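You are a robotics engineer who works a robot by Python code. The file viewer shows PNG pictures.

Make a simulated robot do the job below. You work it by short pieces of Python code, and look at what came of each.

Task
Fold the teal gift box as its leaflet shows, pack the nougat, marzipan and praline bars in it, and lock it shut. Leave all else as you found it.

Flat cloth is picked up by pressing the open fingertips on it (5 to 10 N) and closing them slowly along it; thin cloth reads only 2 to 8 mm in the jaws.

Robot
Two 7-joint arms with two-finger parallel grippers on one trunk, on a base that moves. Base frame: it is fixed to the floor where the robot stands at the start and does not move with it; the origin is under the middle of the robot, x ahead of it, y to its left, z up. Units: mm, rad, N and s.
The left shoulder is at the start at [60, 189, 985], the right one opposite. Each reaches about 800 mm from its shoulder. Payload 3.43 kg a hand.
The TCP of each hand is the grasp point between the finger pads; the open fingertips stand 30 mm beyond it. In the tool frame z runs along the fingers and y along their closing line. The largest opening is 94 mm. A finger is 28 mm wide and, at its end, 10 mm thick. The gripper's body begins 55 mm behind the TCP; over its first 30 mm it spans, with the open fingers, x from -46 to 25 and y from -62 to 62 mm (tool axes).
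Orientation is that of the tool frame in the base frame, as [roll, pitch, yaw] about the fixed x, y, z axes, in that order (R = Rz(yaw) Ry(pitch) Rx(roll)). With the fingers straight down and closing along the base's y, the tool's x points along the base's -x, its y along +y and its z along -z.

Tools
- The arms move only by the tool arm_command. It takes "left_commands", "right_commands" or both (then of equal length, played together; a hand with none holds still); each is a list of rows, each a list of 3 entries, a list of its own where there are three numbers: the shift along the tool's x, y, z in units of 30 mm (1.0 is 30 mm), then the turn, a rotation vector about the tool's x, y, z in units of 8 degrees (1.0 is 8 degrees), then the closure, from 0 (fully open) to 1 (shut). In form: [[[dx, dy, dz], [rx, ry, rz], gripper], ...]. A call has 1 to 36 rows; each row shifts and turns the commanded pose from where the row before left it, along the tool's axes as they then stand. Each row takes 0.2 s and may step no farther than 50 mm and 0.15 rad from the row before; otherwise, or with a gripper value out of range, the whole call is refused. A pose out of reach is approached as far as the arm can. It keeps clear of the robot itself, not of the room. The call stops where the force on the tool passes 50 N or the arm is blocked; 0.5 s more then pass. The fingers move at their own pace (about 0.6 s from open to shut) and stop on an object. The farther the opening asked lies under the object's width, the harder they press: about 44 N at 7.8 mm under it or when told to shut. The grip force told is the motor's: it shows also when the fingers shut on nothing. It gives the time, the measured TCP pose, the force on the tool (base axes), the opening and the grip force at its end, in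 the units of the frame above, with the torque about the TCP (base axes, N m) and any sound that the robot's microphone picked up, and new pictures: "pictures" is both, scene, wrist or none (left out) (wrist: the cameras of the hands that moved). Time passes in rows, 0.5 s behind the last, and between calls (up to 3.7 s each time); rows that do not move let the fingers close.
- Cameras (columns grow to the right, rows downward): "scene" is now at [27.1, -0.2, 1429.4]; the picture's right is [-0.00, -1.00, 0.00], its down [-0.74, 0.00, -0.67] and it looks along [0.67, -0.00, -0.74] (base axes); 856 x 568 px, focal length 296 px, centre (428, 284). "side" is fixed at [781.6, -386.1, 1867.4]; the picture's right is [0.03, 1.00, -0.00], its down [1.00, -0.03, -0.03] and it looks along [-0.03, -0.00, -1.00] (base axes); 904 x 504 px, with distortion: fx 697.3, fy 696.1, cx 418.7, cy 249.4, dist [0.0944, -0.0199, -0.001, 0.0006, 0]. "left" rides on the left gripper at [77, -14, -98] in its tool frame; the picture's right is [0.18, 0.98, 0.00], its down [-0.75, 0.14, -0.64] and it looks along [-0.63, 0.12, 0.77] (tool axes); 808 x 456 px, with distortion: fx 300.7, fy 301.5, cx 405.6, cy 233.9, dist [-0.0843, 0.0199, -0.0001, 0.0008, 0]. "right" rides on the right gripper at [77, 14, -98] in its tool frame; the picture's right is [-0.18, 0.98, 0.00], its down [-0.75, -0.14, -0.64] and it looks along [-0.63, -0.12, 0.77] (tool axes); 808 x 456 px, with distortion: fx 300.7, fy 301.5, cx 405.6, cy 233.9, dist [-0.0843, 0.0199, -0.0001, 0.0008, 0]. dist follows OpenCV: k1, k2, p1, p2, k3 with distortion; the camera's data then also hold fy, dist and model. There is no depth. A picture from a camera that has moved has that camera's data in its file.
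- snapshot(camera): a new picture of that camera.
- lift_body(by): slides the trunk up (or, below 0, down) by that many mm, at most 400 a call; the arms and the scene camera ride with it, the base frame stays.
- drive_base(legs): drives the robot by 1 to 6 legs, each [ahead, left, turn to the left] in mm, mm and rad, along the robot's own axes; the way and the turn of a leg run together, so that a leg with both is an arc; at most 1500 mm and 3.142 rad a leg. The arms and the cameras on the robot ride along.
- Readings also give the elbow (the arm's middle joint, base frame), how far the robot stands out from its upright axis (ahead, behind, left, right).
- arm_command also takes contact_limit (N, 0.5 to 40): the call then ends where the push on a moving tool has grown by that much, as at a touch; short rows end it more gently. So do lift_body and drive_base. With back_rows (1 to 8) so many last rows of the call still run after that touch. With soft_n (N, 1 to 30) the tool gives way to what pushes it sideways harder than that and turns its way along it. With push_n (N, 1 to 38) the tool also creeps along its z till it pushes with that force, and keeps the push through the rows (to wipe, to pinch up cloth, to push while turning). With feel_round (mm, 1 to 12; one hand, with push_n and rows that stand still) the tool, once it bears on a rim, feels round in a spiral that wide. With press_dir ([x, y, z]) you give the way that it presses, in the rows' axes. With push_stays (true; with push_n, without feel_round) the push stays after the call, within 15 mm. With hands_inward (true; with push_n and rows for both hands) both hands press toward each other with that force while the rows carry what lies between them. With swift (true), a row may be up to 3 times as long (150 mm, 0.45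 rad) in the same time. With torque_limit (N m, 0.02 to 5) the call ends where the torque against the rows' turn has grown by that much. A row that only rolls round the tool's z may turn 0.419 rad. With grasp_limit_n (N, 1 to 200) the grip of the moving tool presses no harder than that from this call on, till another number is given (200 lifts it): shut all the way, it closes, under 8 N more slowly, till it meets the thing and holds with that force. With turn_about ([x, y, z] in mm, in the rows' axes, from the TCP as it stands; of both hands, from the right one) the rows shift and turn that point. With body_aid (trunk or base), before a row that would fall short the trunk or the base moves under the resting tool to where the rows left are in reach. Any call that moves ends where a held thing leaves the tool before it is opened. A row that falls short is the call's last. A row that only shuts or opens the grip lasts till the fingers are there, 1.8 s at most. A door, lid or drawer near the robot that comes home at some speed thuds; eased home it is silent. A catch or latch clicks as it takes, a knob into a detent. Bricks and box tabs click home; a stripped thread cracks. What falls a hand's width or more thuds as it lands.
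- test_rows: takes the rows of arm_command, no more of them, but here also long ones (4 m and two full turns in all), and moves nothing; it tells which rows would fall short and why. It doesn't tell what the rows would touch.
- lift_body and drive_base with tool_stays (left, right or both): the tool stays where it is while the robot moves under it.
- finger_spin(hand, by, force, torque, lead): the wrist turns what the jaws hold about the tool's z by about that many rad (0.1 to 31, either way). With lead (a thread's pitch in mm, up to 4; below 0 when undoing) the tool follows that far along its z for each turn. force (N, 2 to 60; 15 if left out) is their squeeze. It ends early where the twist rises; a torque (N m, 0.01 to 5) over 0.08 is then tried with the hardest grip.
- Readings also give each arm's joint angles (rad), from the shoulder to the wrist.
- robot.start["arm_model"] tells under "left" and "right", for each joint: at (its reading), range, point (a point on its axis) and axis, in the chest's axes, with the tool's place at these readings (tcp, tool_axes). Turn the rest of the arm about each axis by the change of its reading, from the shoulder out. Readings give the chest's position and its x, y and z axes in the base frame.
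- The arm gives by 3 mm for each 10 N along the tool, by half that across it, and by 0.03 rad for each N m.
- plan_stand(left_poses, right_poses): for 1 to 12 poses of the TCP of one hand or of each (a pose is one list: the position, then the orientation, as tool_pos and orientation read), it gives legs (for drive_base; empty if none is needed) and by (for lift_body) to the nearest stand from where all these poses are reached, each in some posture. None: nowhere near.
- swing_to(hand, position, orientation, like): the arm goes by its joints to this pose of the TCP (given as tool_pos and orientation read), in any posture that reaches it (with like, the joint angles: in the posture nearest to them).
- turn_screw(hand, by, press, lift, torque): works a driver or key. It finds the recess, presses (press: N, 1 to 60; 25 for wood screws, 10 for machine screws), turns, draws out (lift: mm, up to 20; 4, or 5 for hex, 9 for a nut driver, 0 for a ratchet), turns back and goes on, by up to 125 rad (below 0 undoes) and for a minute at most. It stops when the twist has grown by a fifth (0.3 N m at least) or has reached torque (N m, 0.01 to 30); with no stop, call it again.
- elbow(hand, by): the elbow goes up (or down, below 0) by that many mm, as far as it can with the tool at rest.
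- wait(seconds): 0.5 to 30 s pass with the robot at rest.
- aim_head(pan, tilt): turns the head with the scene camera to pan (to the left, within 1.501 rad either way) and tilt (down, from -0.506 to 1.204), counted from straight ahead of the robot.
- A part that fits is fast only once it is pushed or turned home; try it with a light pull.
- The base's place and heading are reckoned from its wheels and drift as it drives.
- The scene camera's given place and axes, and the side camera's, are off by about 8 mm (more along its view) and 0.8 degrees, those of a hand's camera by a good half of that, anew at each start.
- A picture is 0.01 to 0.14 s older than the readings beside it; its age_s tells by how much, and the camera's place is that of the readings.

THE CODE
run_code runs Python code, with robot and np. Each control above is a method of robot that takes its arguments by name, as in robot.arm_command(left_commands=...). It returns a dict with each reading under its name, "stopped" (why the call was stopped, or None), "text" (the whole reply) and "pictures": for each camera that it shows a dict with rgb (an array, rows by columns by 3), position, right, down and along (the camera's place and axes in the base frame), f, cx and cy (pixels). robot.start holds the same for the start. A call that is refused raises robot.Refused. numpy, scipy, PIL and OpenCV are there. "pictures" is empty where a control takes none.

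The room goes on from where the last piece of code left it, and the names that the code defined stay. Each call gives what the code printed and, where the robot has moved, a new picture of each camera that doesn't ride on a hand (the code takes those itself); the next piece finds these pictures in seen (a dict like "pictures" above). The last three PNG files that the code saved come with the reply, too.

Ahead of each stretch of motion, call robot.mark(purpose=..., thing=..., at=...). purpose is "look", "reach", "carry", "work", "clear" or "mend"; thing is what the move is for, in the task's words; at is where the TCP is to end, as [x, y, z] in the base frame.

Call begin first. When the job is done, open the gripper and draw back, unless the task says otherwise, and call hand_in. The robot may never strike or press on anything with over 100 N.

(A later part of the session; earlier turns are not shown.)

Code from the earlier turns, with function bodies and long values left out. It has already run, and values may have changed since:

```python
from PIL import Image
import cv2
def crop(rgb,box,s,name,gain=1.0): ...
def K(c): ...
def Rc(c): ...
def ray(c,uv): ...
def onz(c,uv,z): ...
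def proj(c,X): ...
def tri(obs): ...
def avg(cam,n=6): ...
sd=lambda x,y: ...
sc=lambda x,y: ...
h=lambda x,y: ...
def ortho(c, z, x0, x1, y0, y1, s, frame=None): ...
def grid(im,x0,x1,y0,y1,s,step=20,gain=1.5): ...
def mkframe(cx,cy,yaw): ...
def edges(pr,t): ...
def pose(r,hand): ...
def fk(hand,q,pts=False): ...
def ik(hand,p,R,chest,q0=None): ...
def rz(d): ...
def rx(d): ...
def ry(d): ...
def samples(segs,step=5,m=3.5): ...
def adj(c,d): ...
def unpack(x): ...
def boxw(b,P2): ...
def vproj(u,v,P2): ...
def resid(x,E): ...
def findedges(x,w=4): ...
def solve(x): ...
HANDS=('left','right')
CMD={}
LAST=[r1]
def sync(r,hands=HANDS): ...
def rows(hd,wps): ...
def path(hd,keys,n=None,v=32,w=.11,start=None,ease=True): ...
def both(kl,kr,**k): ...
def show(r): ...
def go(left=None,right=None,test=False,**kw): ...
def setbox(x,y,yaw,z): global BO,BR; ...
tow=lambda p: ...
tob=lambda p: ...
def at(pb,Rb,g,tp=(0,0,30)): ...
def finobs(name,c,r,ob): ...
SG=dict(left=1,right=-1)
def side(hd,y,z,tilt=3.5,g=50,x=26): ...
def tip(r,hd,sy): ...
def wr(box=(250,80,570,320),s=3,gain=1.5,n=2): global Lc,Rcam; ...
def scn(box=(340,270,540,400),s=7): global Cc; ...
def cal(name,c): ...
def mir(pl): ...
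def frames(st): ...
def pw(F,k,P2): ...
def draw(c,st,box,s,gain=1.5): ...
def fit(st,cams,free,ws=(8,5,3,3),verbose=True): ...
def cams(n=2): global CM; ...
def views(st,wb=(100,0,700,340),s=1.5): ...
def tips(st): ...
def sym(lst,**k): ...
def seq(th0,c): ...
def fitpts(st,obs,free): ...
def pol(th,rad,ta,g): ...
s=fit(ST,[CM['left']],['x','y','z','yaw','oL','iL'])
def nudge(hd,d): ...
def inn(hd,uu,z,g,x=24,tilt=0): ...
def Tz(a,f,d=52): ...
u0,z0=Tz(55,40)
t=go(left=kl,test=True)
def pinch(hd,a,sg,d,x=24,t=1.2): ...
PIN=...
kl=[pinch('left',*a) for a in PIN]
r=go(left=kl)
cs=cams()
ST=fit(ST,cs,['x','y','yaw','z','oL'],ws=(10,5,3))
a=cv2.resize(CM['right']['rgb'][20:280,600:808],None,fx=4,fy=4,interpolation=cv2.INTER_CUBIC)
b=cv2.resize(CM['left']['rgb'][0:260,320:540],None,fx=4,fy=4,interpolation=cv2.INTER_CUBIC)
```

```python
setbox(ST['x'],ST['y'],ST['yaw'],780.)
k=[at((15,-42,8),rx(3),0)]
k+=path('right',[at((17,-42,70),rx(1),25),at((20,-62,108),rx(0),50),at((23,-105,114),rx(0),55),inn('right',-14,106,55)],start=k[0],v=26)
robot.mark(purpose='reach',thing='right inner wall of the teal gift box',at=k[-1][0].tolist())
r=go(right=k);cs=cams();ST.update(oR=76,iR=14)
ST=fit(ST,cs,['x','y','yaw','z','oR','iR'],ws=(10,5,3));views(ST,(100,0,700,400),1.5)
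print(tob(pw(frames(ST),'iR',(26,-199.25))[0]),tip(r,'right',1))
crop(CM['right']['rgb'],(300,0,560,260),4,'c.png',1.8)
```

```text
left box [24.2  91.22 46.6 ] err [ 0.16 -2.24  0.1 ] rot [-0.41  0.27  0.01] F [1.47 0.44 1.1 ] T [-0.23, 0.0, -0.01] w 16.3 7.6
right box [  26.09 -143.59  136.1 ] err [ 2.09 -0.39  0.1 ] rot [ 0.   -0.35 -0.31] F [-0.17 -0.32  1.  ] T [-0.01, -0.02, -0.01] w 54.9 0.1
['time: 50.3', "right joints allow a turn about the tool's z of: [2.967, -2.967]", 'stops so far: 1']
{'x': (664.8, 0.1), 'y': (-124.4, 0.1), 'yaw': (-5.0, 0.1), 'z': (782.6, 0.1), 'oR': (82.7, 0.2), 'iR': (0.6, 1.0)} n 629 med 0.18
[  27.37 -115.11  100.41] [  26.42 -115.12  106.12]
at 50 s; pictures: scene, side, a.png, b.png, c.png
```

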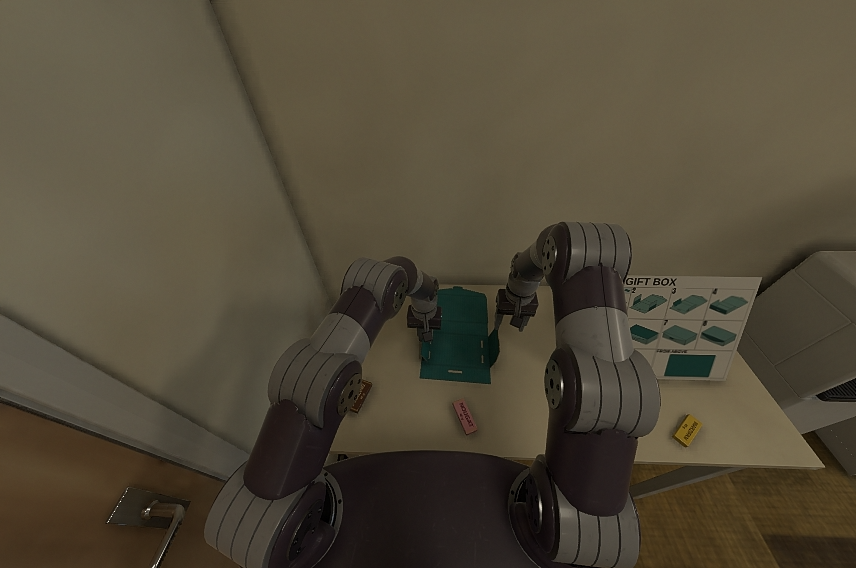

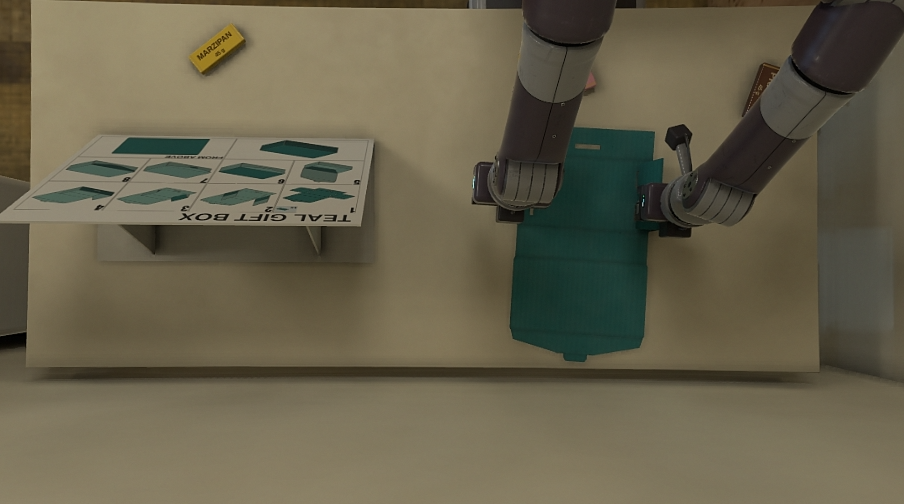

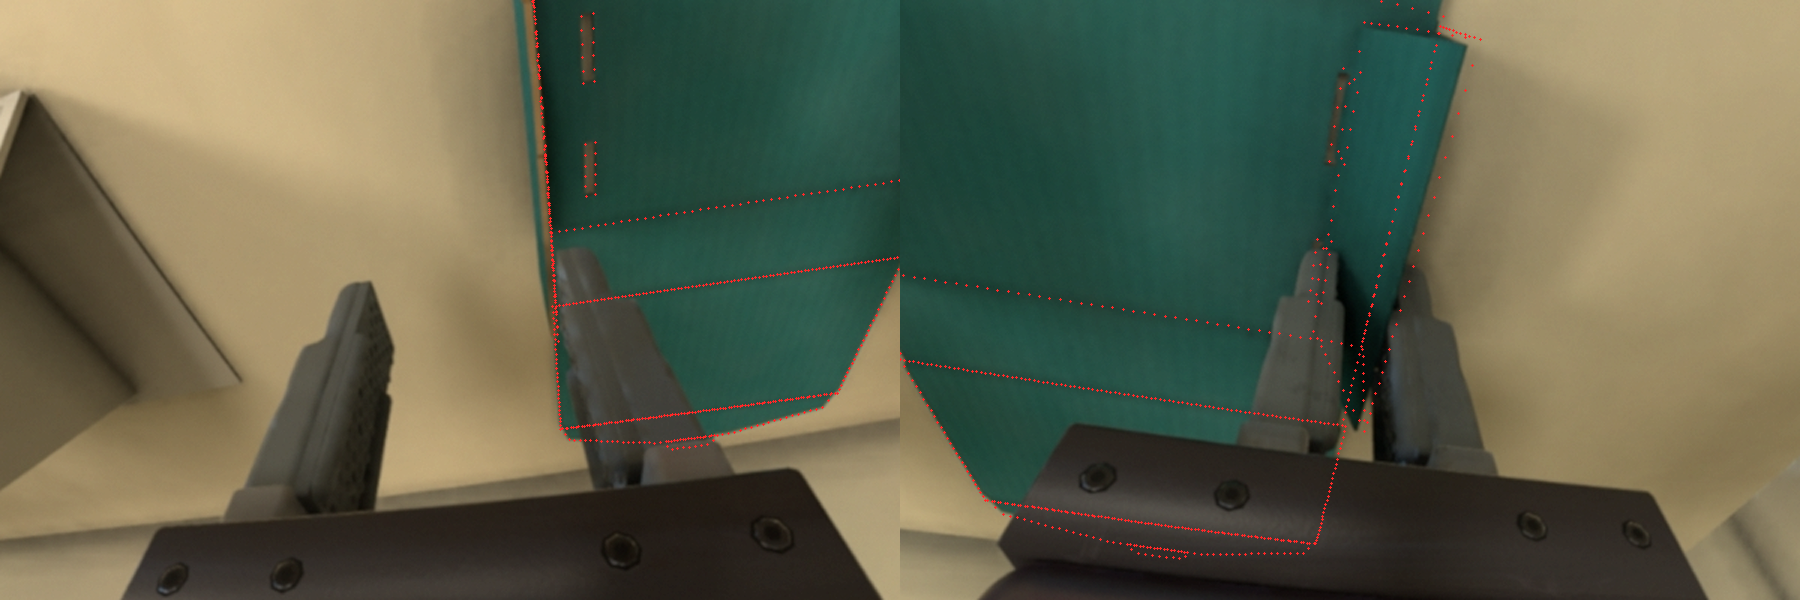

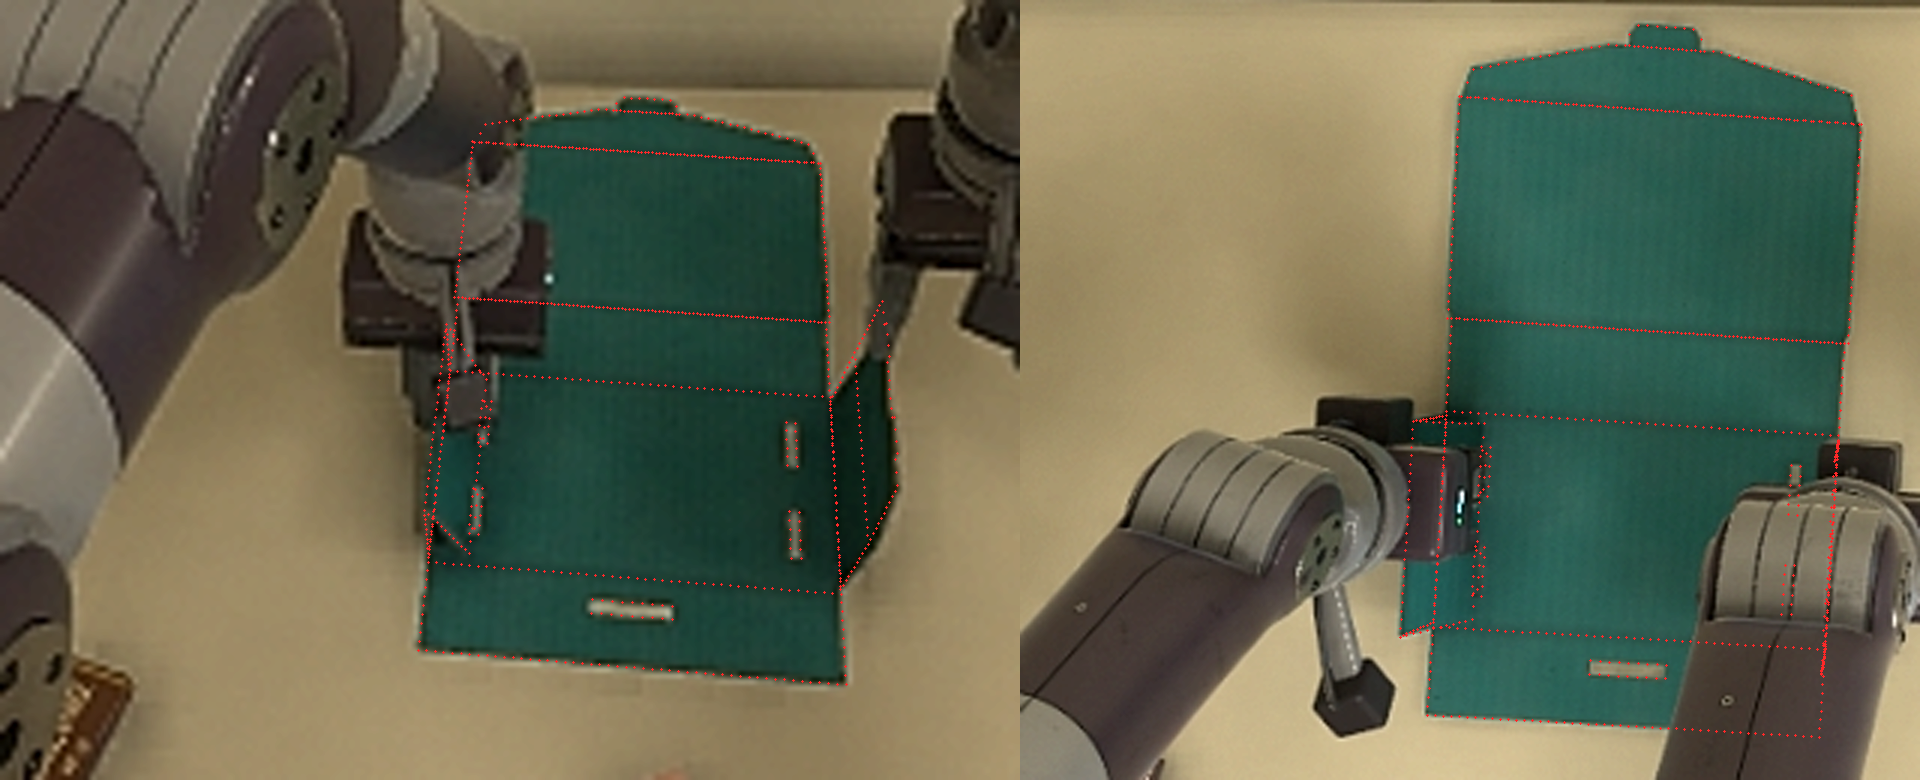

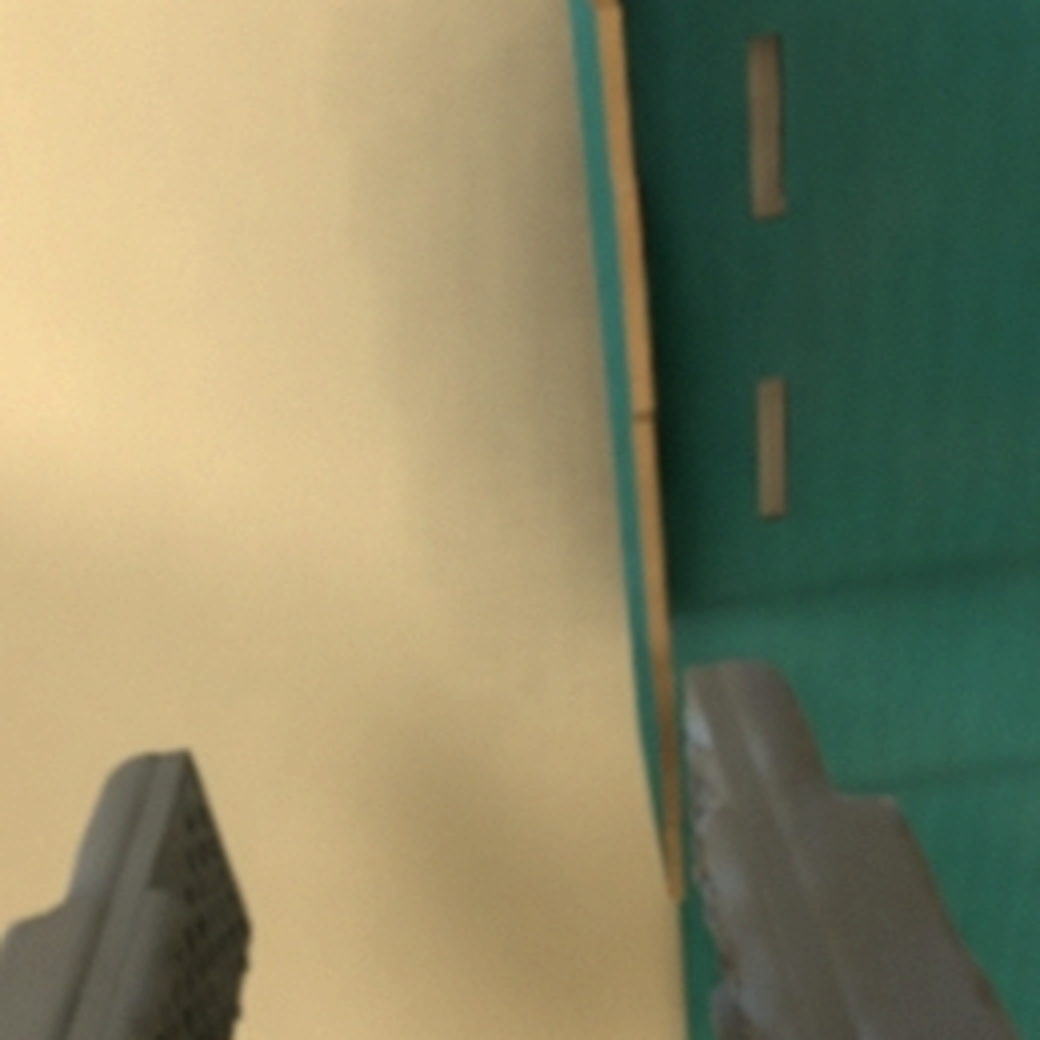

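```python
setbox(ST['x'],ST['y'],ST['yaw'],780.)
e=tob(onz(CM['right'],(300+664/4-.4,700/4-.4),879.8));print(e,tip(r,'right',1))
u0=e[1]+100.7;z0=99.5
kr=[inn('right',u0-4,z0+4,55),inn('right',u0-4,z0+1,55),inn('right',u0-4,z0-1,55),inn('right',u0-3.8,z0-3,55),inn('right',u0-2,z0-5.5,55)]
for a,f in [(66,47),(66,57),(67,67),(69,77),(72,87),(75,95),(78,102)]:
    uu,z=Tz(a,f);kr.append(inn('right',uu-4,z+.5,55));print(round(uu),round(z))
kr+=[inn('right',37,35.5,50),inn('right',31,26,42),inn('right',31,26,42)]
t=go(right=kr,test=True)
if 'every row' in t['text']:
    robot.mark(purpose='work',thing='right inner wall of the teal gift box',at=kr[-1][0].tolist())
    r=go(right=kr,grasp_limit_n=14);cs=cams();ST.update(oR=76,iR=130)
    ST=fit(ST,cs,['x','y','yaw','z','roll','oR'],ws=(10,5,3));views(ST,(100,0,700,400),1.5)
```

```text
[  16.4  -113.83   99.8 ] [  25.05 -112.67  106.12]
1 92
9 87
18 82
26 74
34 64
39 55
42 47
every row is in reach
left box [23.64 93.78 46.5 ] err [ 0.14 -2.14  0.  ] rot [-0.41  0.27  0.01] F [-0.04 -0.71 -0.6 ] T [-0.22, 0.03, -0.01] w 16.3 7.1
right box [ 23.73 -90.92  55.6 ] err [-0.27  0.78 -0.4 ] rot [ 0.19 -0.13 -0.37] F [0.45 0.54 0.9 ] T [0.04, -0.01, -0.01] w 43.0 0.3
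['time: 53.7', "right joints allow a turn about the tool's z of: [2.793, -2.967]", 'stops so far: 1']
{'x': (664.7, 0.1), 'y': (-124.1, 0.2), 'yaw': (-4.9, 0.1), 'z': (782.5, 0.1), 'roll': (-0.1, 0.1), 'oR': (82.0, 0.3)} n 521 med 0.22
at 54 s; pictures: scene, side, a.png, b.png
```

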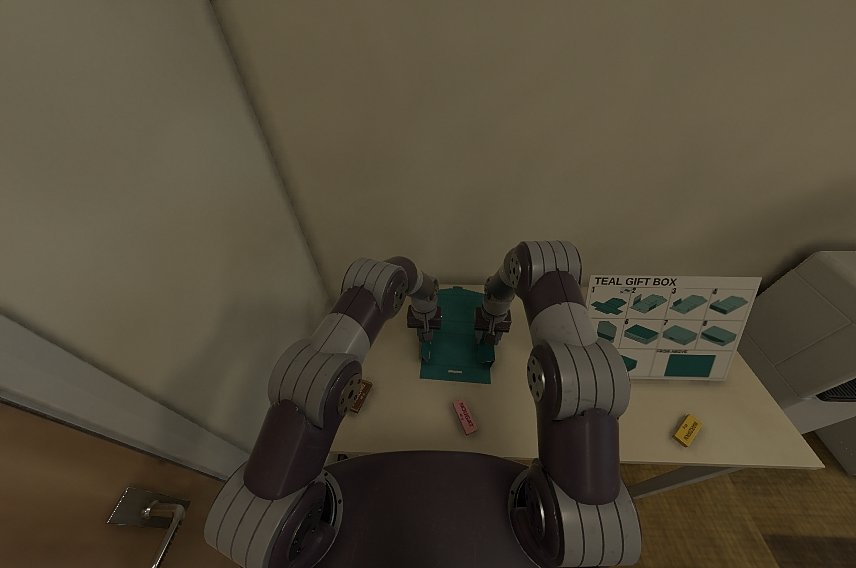

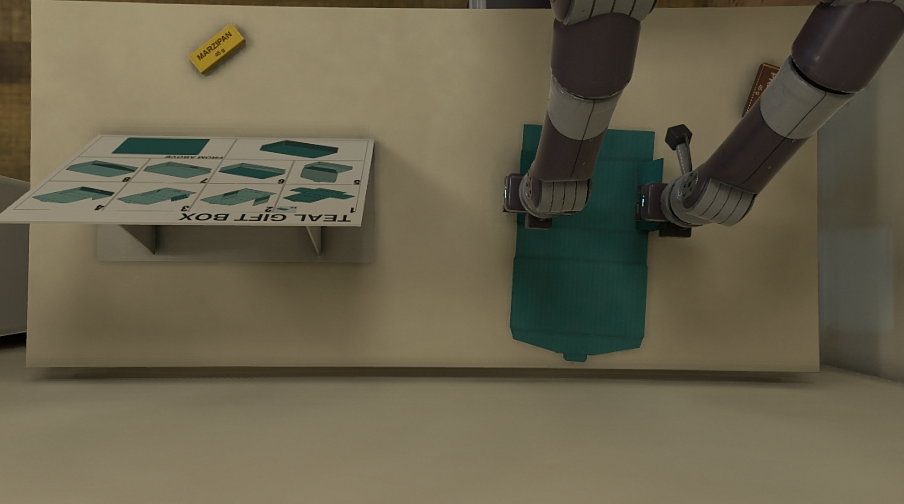

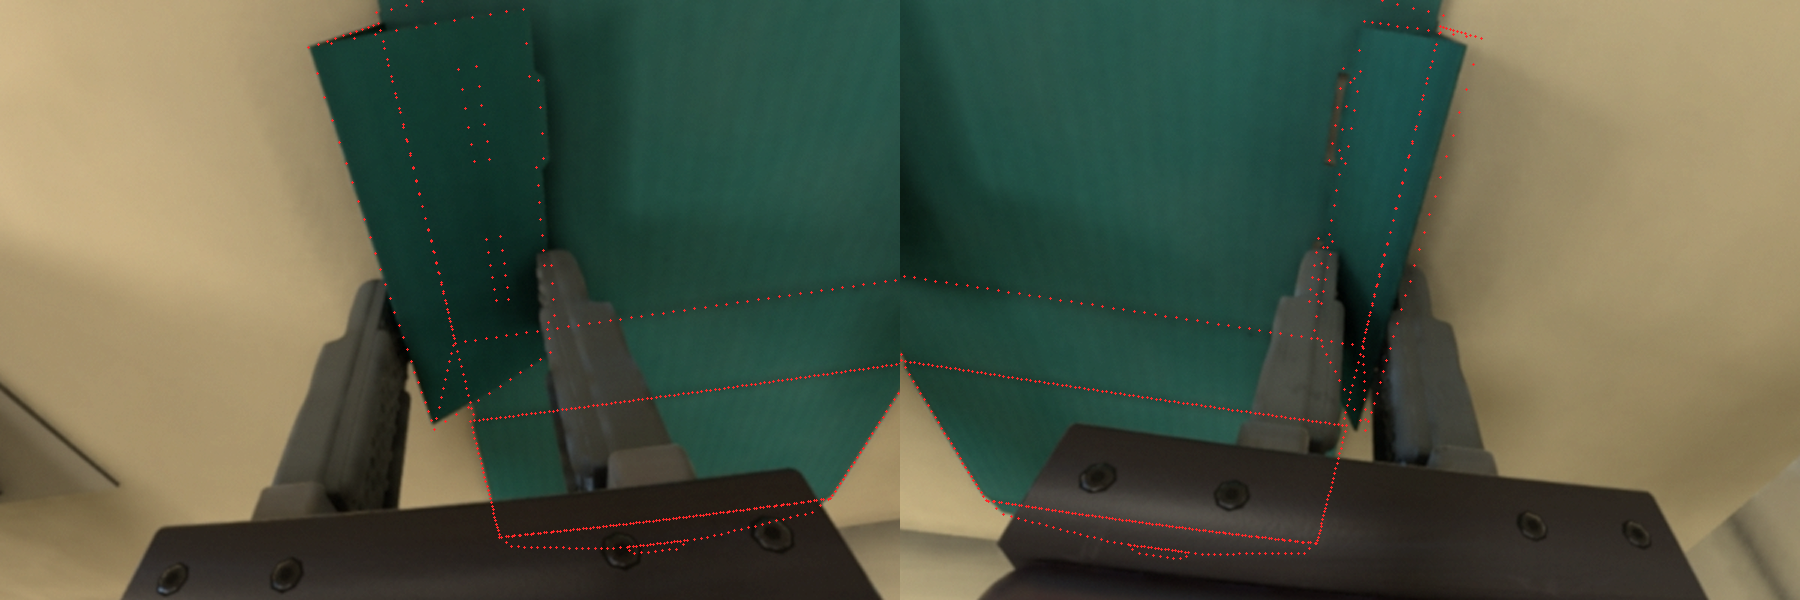

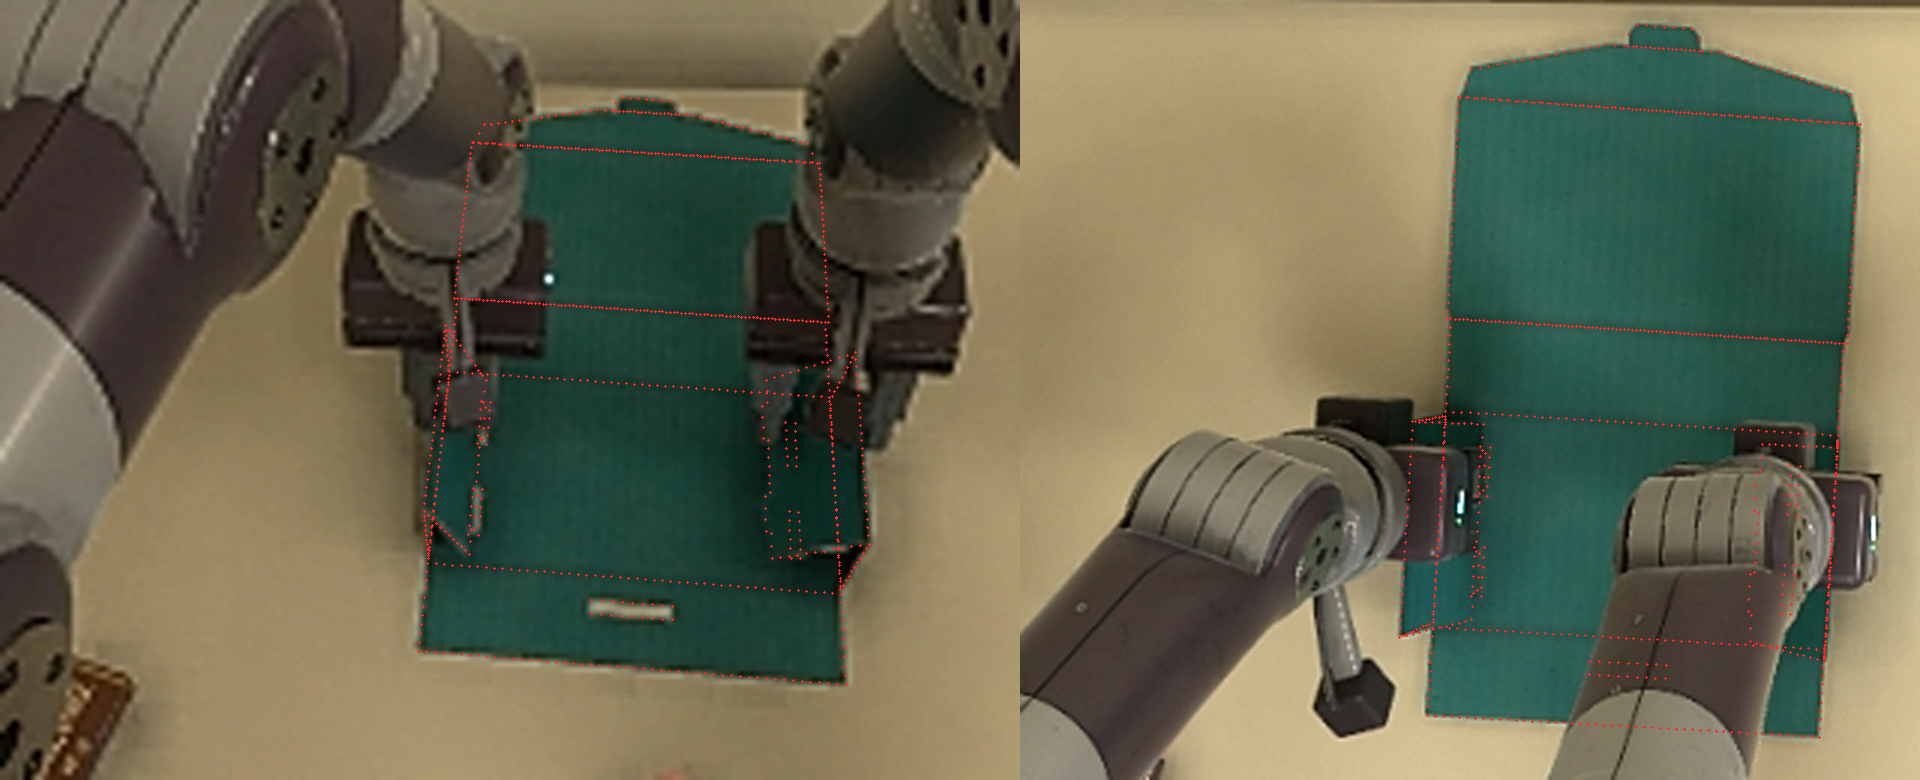

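```python
kr=[pinch('right',*a) for a in [(80,39,43),(80,46,41),(82,53,38.5),(84,59.5,37),(84,59.5,37),(86.5,65.5,35),(88,65.5,35),(89,65.5,35),(89,65.5,35),(89,65.5,35)]]
robot.mark(purpose='work',thing='right inner wall of the teal gift box',at=kr[-1][0].tolist())
r=go(right=kr);cs=cams();ST.update(oR=90,iR=156)
ST=fit(ST,cs,['x','y','yaw','z','oL','oR'],ws=(10,5,3));views(ST,(100,0,700,400),1.5)
a=cv2.resize(CM['right']['rgb'][0:260,300:520],None,fx=4,fy=4,interpolation=cv2.INTER_CUBIC);b=cv2.resize(CM['left']['rgb'][0:260,0:220],None,fx=4,fy=4,interpolation=cv2.INTER_CUBIC)
Image.fromarray(np.clip(np.hstack([a,b])*2.2,0,255).astype(np.uint8)).save('c.png')
```

```text
left box [23.59 95.48 46.6 ] err [ 0.09 -0.43  0.1 ] rot [-0.41  0.27 -0.11] F [-0.3   3.39  0.9 ] T [-0.19, 0.0, 0.01] w 16.3 7.8
right box [ 24.05 -95.71  46.1 ] err [ 0.05 -1.3  -0.39] rot [ 0.71 -0.12 -0.31] F [ 0.08 -3.21  0.1 ] T [0.2, -0.05, -0.02] w 16.8 8.9
['time: 56.9', "right joints allow a turn about the tool's z of: [2.793, -2.967]", 'heard: click, click', 'stops so far: 1']
{'x': (665.2, 0.1), 'y': (-123.5, 0.1), 'yaw': (-5.1, 0.0), 'z': (782.4, 0.1), 'oL': (90.1, 0.2), 'oR': (89.1, 0.2)} n 516 med 0.2
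at 57 s; pictures: scene, side, a.png, b.png, c.png
```

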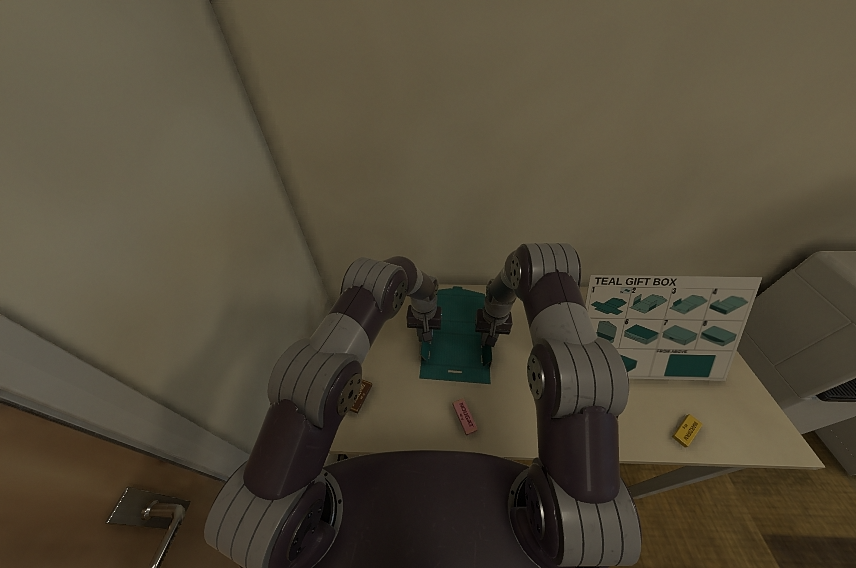

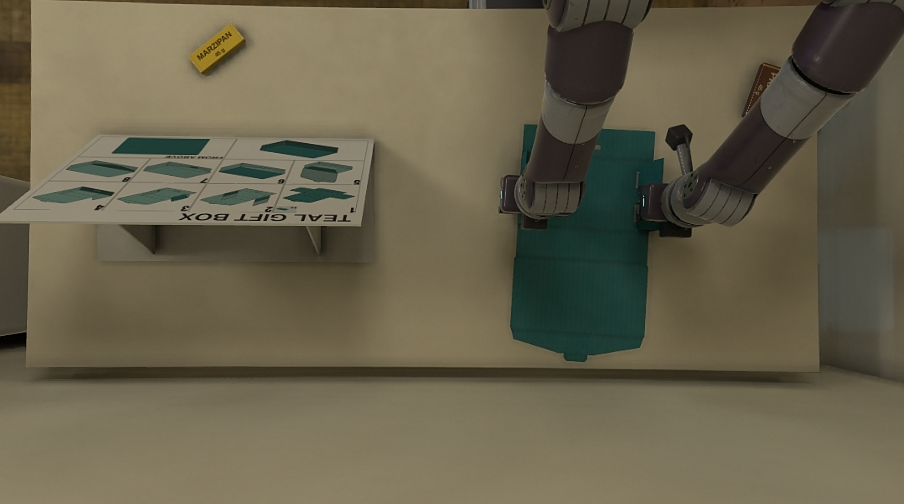

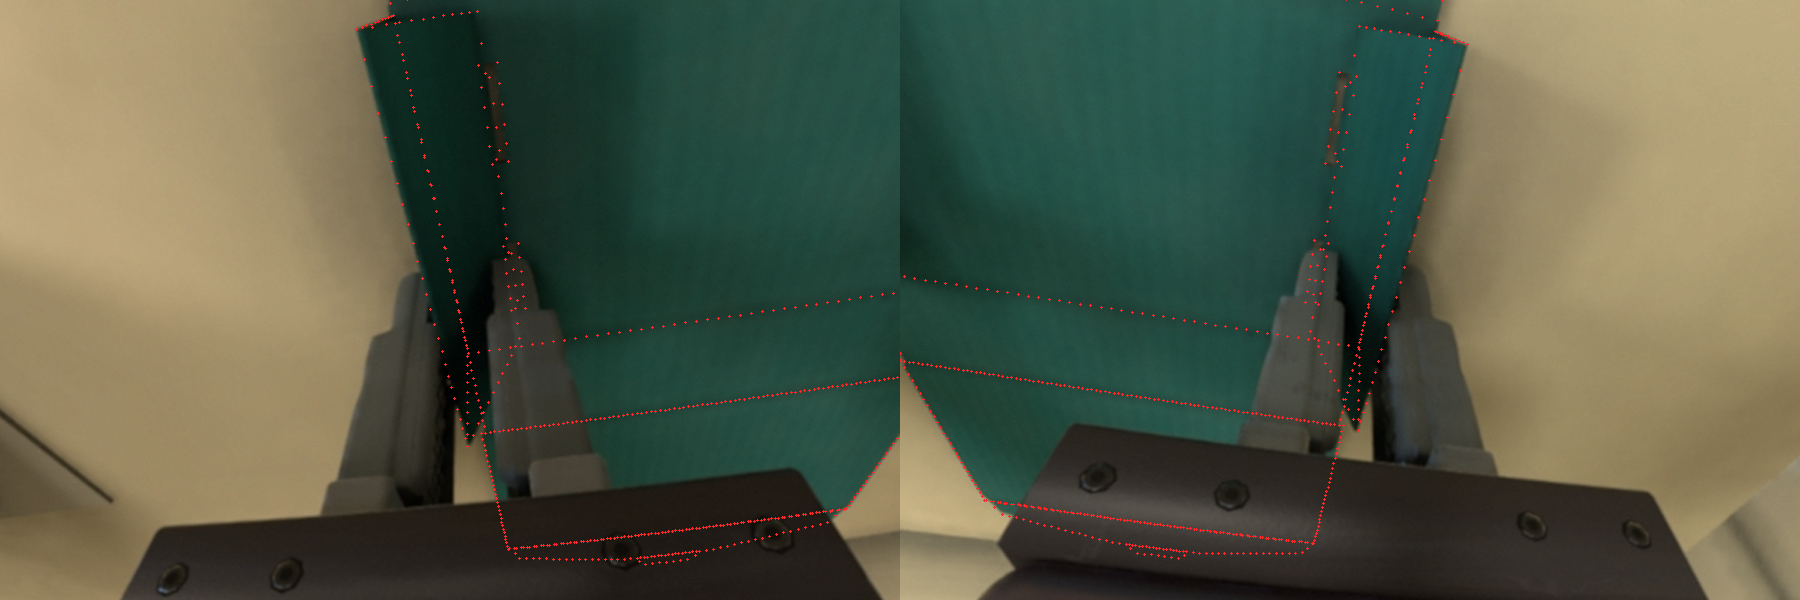

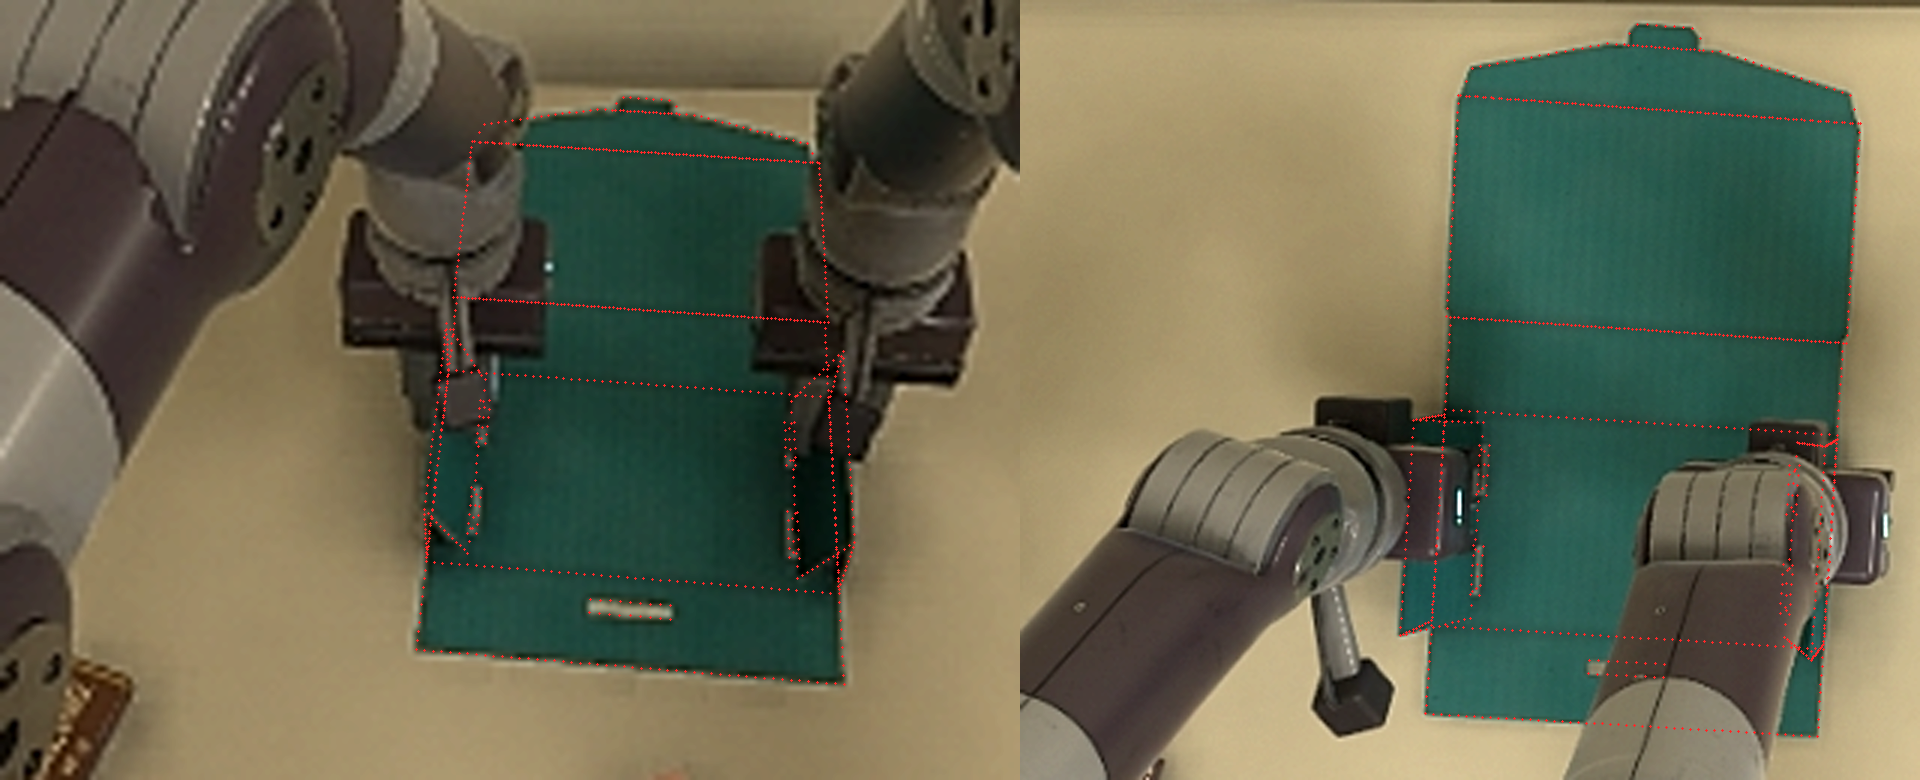

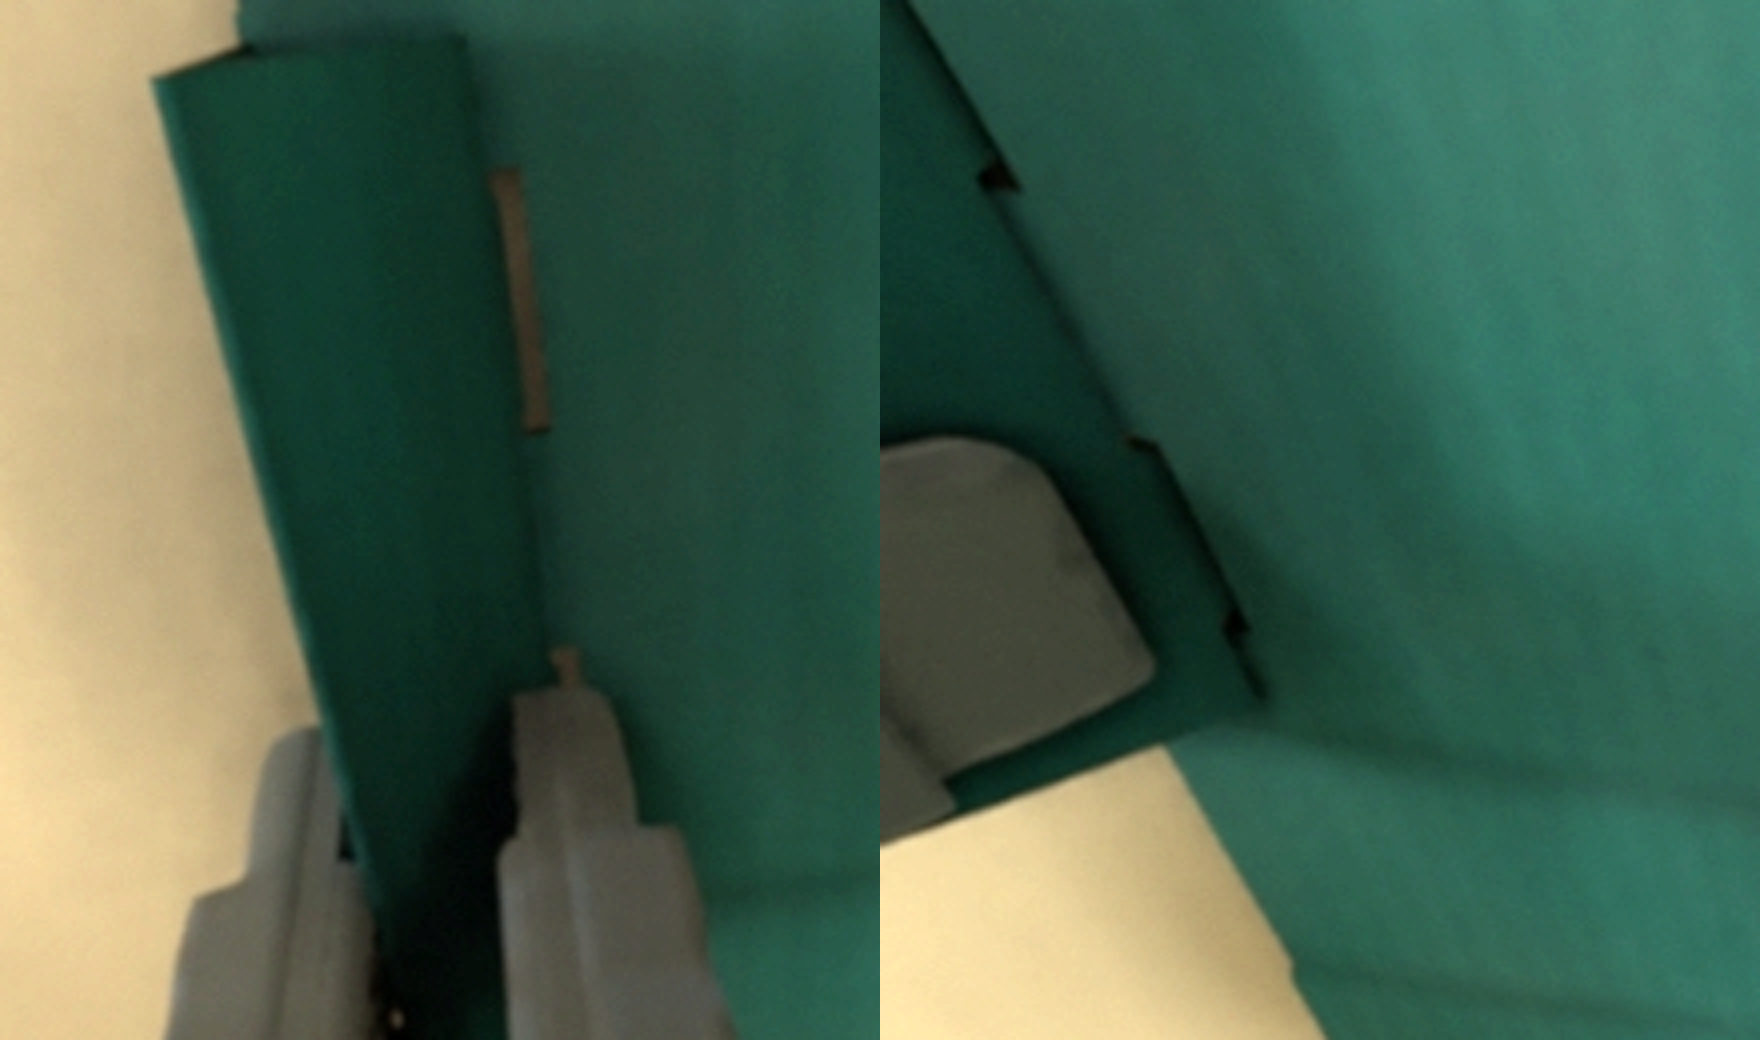

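```python
setbox(ST['x'],ST['y'],ST['yaw'],780.)
chest=np.array(r['chest position']);print(chest)
def ikb(hd,k):
    best=None
    for q0 in (None,[0,.8,.4,1.5,0,-1,0],[0,.8,.4,1.5,1.3,-1,0],[0,.8,.4,1.5,-1.3,-1,0],[-.5,.8,.4,1.5,0,-1,-1.5]):
        e,q=ik(hd,k[0],k[1],chest,q0)
        if best is None or e<best[0]-.5: best=(e,q)
    return round(best[0],1),best[1],'wrist',(k[0]-205*k[1][:,2]).round(),'elbow',(fk(hd,best[1],1)[2][3]+chest).round()
for bx in ((640,-50,0),(660,-50,0)):
    setbox(*bx,780.);print(bx)
    print('scoop0',ikb('right',at((150,-90,12),rz(-20)@rx(55),0)))
    print('scoop0',ikb('right',at((150,-90,12),rx(55),0)))
    print('scoop1',ikb('right',at((70,-80,90),rx(55),0)))
    print('scoop2',ikb('right',at((0,-70,58),rx(45),0)))
    print('front',ikb('right',at((-85,-20,20),ry(-30)@rz(90),0)))
    print('tab',ikb('right',at((-105,0,50),ry(-70)@rz(90),0)))
    print('A0',ikb('left',at((-85,80,35),rz(-15)@ry(-58)@rz(-90),0)))
    print('A1',ikb('left',at((-47,80,35),rz(-15)@ry(-58)@rz(-90),0)))
setbox(ST['x'],ST['y'],ST['yaw'],780.)
```

```text
[ 183.7  -36.5 1130.1]
(640, -50, 0)
scoop0 (np.float64(0.0), array([ 0.2 ,  1.41,  0.05,  1.12, -1.81, -0.98,  2.25]), 'wrist', array([ 724., -321.,  927.]), 'elbow', array([ 555., -287., 1138.]))
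scoop0 (np.float64(0.0), array([ 0.19,  1.87, -0.19,  0.41, -2.19, -1.42,  2.61]), 'wrist', array([ 790., -333.,  927.]), 'elbow', array([ 543., -284., 1031.]))
scoop1 (np.float64(0.0), array([ 0.21,  1.12,  0.13,  1.34, -2.08, -1.16,  2.17]), 'wrist', array([ 710., -323., 1005.]), 'elbow', array([ 541., -287., 1216.]))
scoop2 (np.float64(0.0), array([ 0.15,  0.76,  0.62,  1.4 ,  1.1 ,  0.9 , -1.1 ]), 'wrist', array([ 640., -286., 1004.]), 'elbow', array([ 511., -267., 1244.]))
front (np.float64(0.0), array([-0.67,  0.66,  0.58,  2.07,  0.54, -0.66, -1.41]), 'wrist', array([ 438.,  -70., 1004.]), 'elbow', array([ 445.,  -64., 1276.]))
tab (np.float64(0.0), array([-1.19,  0.97,  0.73,  1.93,  1.07, -1.43, -1.12]), 'wrist', array([314., -50., 910.]), 'elbow', array([ 350.,   38., 1166.]))
A0 (np.float64(0.0), array([-0.53,  0.43,  1.39,  1.72,  0.23, -1.4 , -1.46]), 'wrist', array([362.,  82., 940.]), 'elbow', array([ 425.,   44., 1202.]))
A1 (np.float64(0.0), array([-0.42,  0.46,  1.3 ,  1.68,  0.14, -1.31, -1.52]), 'wrist', array([400.,  82., 940.]), 'elbow', array([ 444.,   62., 1208.]))
(660, -50, 0)
scoop0 (np.float64(0.0), array([ 0.19,  1.49,  0.01,  1.  , -1.86, -1.  ,  2.36]), 'wrist', array([ 744., -321.,  927.]), 'elbow', array([ 556., -285., 1121.]))
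scoop0 (np.float64(12.6), array([ 0.19,  1.91, -0.22,  0.34, -2.19, -1.4 ,  2.65]), 'wrist', array([ 810., -333.,  927.]), 'elbow', array([ 541., -281., 1023.]))
scoop1 (np.float64(0.0), array([ 0.2 ,  1.18,  0.1 ,  1.23, -2.1 , -1.19,  2.24]), 'wrist', array([ 730., -323., 1005.]), 'elbow', array([ 546., -286., 1203.]))
scoop2 (np.float64(0.0), array([ 0.15,  0.83,  0.53,  1.36,  1.07,  0.92, -1.04]), 'wrist', array([ 660., -286., 1004.]), 'elbow', array([ 520., -266., 1237.]))
front (np.float64(0.0), array([-0.63,  0.68,  0.53,  2.04,  0.53, -0.62, -1.45]), 'wrist', array([ 458.,  -70., 1004.]), 'elbow', array([ 454.,  -72., 1276.]))
tab (np.float64(0.0), array([-1.09,  0.95,  0.74,  1.89,  1.  , -1.45, -1.18]), 'wrist', array([334., -50., 910.]), 'elbow', array([ 373.,   25., 1170.]))
A0 (np.float64(0.0), array([-0.47,  0.44,  1.35,  1.7 ,  0.18, -1.35, -1.5 ]), 'wrist', array([382.,  82., 940.]), 'elbow', array([ 435.,   55., 1206.]))
A1 (np.float64(0.0), array([-0.38,  0.49,  1.25,  1.66,  0.1 , -1.27, -1.54]), 'wrist', array([420.,  82., 940.]), 'elbow', array([ 453.,   69., 1210.]))
at 57 s; pictures: none, as the robot has not moved
```

```python
nudge('left',(0,-.4,0));nudge('right',(0,-.5,0))
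REL={hd:(tob(CMD[hd][0]),BR.T@CMD[hd][1]) for hd in HANDS};print(REL)
B0=(BO.copy(),ST['yaw'])
def boxpose(x,y,yaw,pitch,lift):
    piv=np.array([-56 if pitch>0 else 56,0,1.]);Rp=ry(-pitch);Rz=rz(yaw)
    return Rz@Rp,np.array([x,y,780+lift])+Rz@(piv-Rp@piv)
def carry(lst,g):
    W={hd:[] for hd in HANDS}
    for a in lst:
        R,t=boxpose(*a)
        for hd in HANDS: W[hd].append((R@REL[hd][0]+t,R@REL[hd][1],g))
    return W
for pit in (-22,-26,-30):
  for x in (600,580,560,540,520):
    W=carry([(x,-45,0,pit,1.5)],12);print(pit,x,[np.round(ik(hd,*W[hd][0][:2],chest)[0],1) for hd in HANDS])
fw=[(BO[0],BO[1],ST['yaw'],0,0)]*2
for i,pit in enumerate([2,7,13,19,25,31,36,38,38]):
    f=min(1,(i+.5)/7.5);fw.append((BO[0]+(655-BO[0])*f,BO[1]+(-45-BO[1])*f,ST['yaw']*(1-f),pit,1.5))
fw+=[(654,-45,0,p_,1.5) for p_ in (34,26,18,10,4)]+[(652,-45,0,0,.5)]
W=carry(fw,12);t=go(**W,test=True)
```

```text
{'left': (array([22.98, 94.67, 46.5 ]), array([[-1.,  0.,  0.],
       [ 0.,  1.,  0.],
       [ 0.,  0., -1.]])), 'right': (array([ 23.74, -95.75,  46.49]), array([[-1., -0.,  0.],
       [-0.,  1.,  0.],
       [ 0.,  0., -1.]]))}
-22 600 [np.float64(4.5), np.float64(3.6)]
-22 580 [np.float64(0.0), np.float64(0.0)]
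-22 560 [np.float64(0.0), np.float64(0.0)]
-22 540 [np.float64(0.0), np.float64(0.0)]
-22 520 [np.float64(0.0), np.float64(0.0)]
-26 600 [np.float64(18.6), np.float64(17.7)]
-26 580 [np.float64(10.4), np.float64(9.5)]
-26 560 [np.float64(2.3), np.float64(1.3)]
-26 540 [np.float64(0.0), np.float64(0.0)]
-26 520 [np.float64(0.0), np.float64(0.0)]
-30 600 [np.float64(32.6), np.float64(31.8)]
-30 580 [np.float64(24.5), np.float64(23.6)]
-30 560 [np.float64(16.4), np.float64(15.4)]
-30 540 [np.float64(8.2), np.float64(7.2)]
-30 520 [np.float64(0.1), np.float64(0.0)]
left hand would fall short: row 15 (row 15: the arm can't take that pose from this posture; short by 10.0 mm and 0.122 rad; another posture of the arm reaches the last pose; with body_aid the robot looks for a place from which the rows are in reach)
right hand would fall short: row 15 (row 15: the arm can't take that pose from this posture; short by 10.0 mm and 0.122 rad; another posture of the arm reaches the last pose; with body_aid the robot looks for a place from which the rows are in reach)
at 57 s; pictures: scene, side
```

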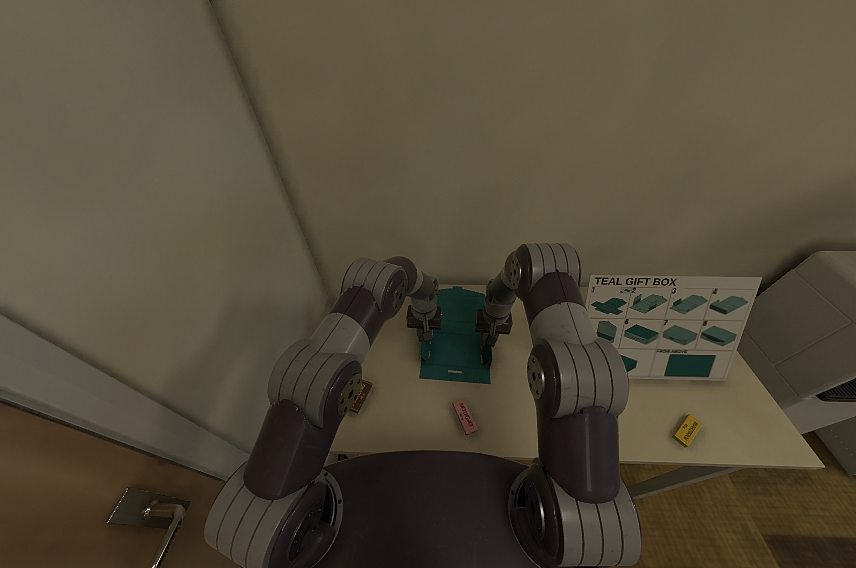

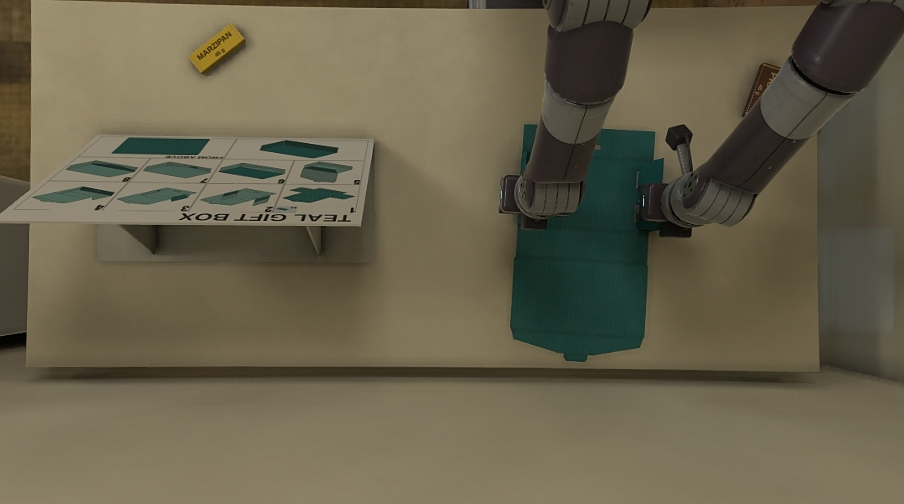

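```python
def jpath(hd,wps,q=None,pr=True):
    q=np.array(LAST[0][hd+'_joint angles']) if q is None else q
    for w in wps:
        e,q=ik(hd,w[0],w[1],chest,q)
        if pr: print(round(e,1),q)
    return q
jpath('left',W['left'])
def fwd(top,step,y1=-45,x1=655):
    up=list(np.linspace(0,top,int(np.ceil(top/step))+1))[1:];fw=[(BO[0],BO[1],ST['yaw'],0,0)]
    for i,pit in enumerate(up+[top]):
        f=min(1,(i+.5)/(len(up)-.5));fw.append((BO[0]+(x1-BO[0])*f,BO[1]+(y1-BO[1])*f,ST['yaw']*(1-f),pit,1.2))
    return fw+[(x1,y1,0,p_,1.2) for p_ in up[::-1][1:]]+[(x1,y1,0,0,.3)]
for top,step in ((34,4),(30,4),(26,4),(22,4),(18,4)):
    print(top);go(**carry(fwd(top,step),12),test=True)
```

```text
0.0 [-0.38  1.03  0.24  1.22  0.    0.65  0.29]
0.0 [-0.38  1.03  0.24  1.22  0.    0.65  0.29]
0.0 [-0.38  0.98  0.27  1.28 -0.02  0.58  0.31]
0.0 [-0.38  0.87  0.34  1.4  -0.09  0.42  0.38]
0.0 [-0.37  0.74  0.46  1.48 -0.29  0.25  0.58]
0.0 [-0.38  0.47  0.89  1.32 -0.62  0.18  0.92]
0.0 [-0.38  0.17  1.36  1.07 -0.87  0.19  1.17]
0.0 [-0.38 -0.04  1.64  0.99 -1.35  0.19  1.66]
0.0 [-0.38 -0.09  1.64  1.13 -2.11  0.25  2.43]
0.0 [-0.37 -0.12  1.64  1.2  -2.31  0.31  2.63]
0.0 [-0.37 -0.12  1.64  1.2  -2.31  0.31  2.63]
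0.0 [-0.35 -0.01  1.5   1.25 -2.24  0.25  2.55]
0.0 [-0.31  0.27  1.09  1.43 -2.08  0.16  2.36]
0.0 [-0.28  0.7   0.39  1.77 -1.8   0.09  2.06]
0.0 [-0.26  0.9   0.11  1.78 -0.24  0.19  0.48]
0.0 [-0.24  0.97  0.07  1.67 -0.05  0.36  0.28]
0.0 [-0.23  1.03  0.05  1.6   0.    0.46  0.23]
34
right hand would fall short: row 10, 16 (row 10: joint 3 at its end (1 is at the shoulder); short by 8.0 mm and 0.052 rad; another posture of the arm reaches the last pose; with body_aid the robot looks for a place from which the rows are in reach)
30
every row is in reach
26
every row is in reach
22
every row is in reach
18
every row is in reach
at 57 s; pictures: scene, side
```

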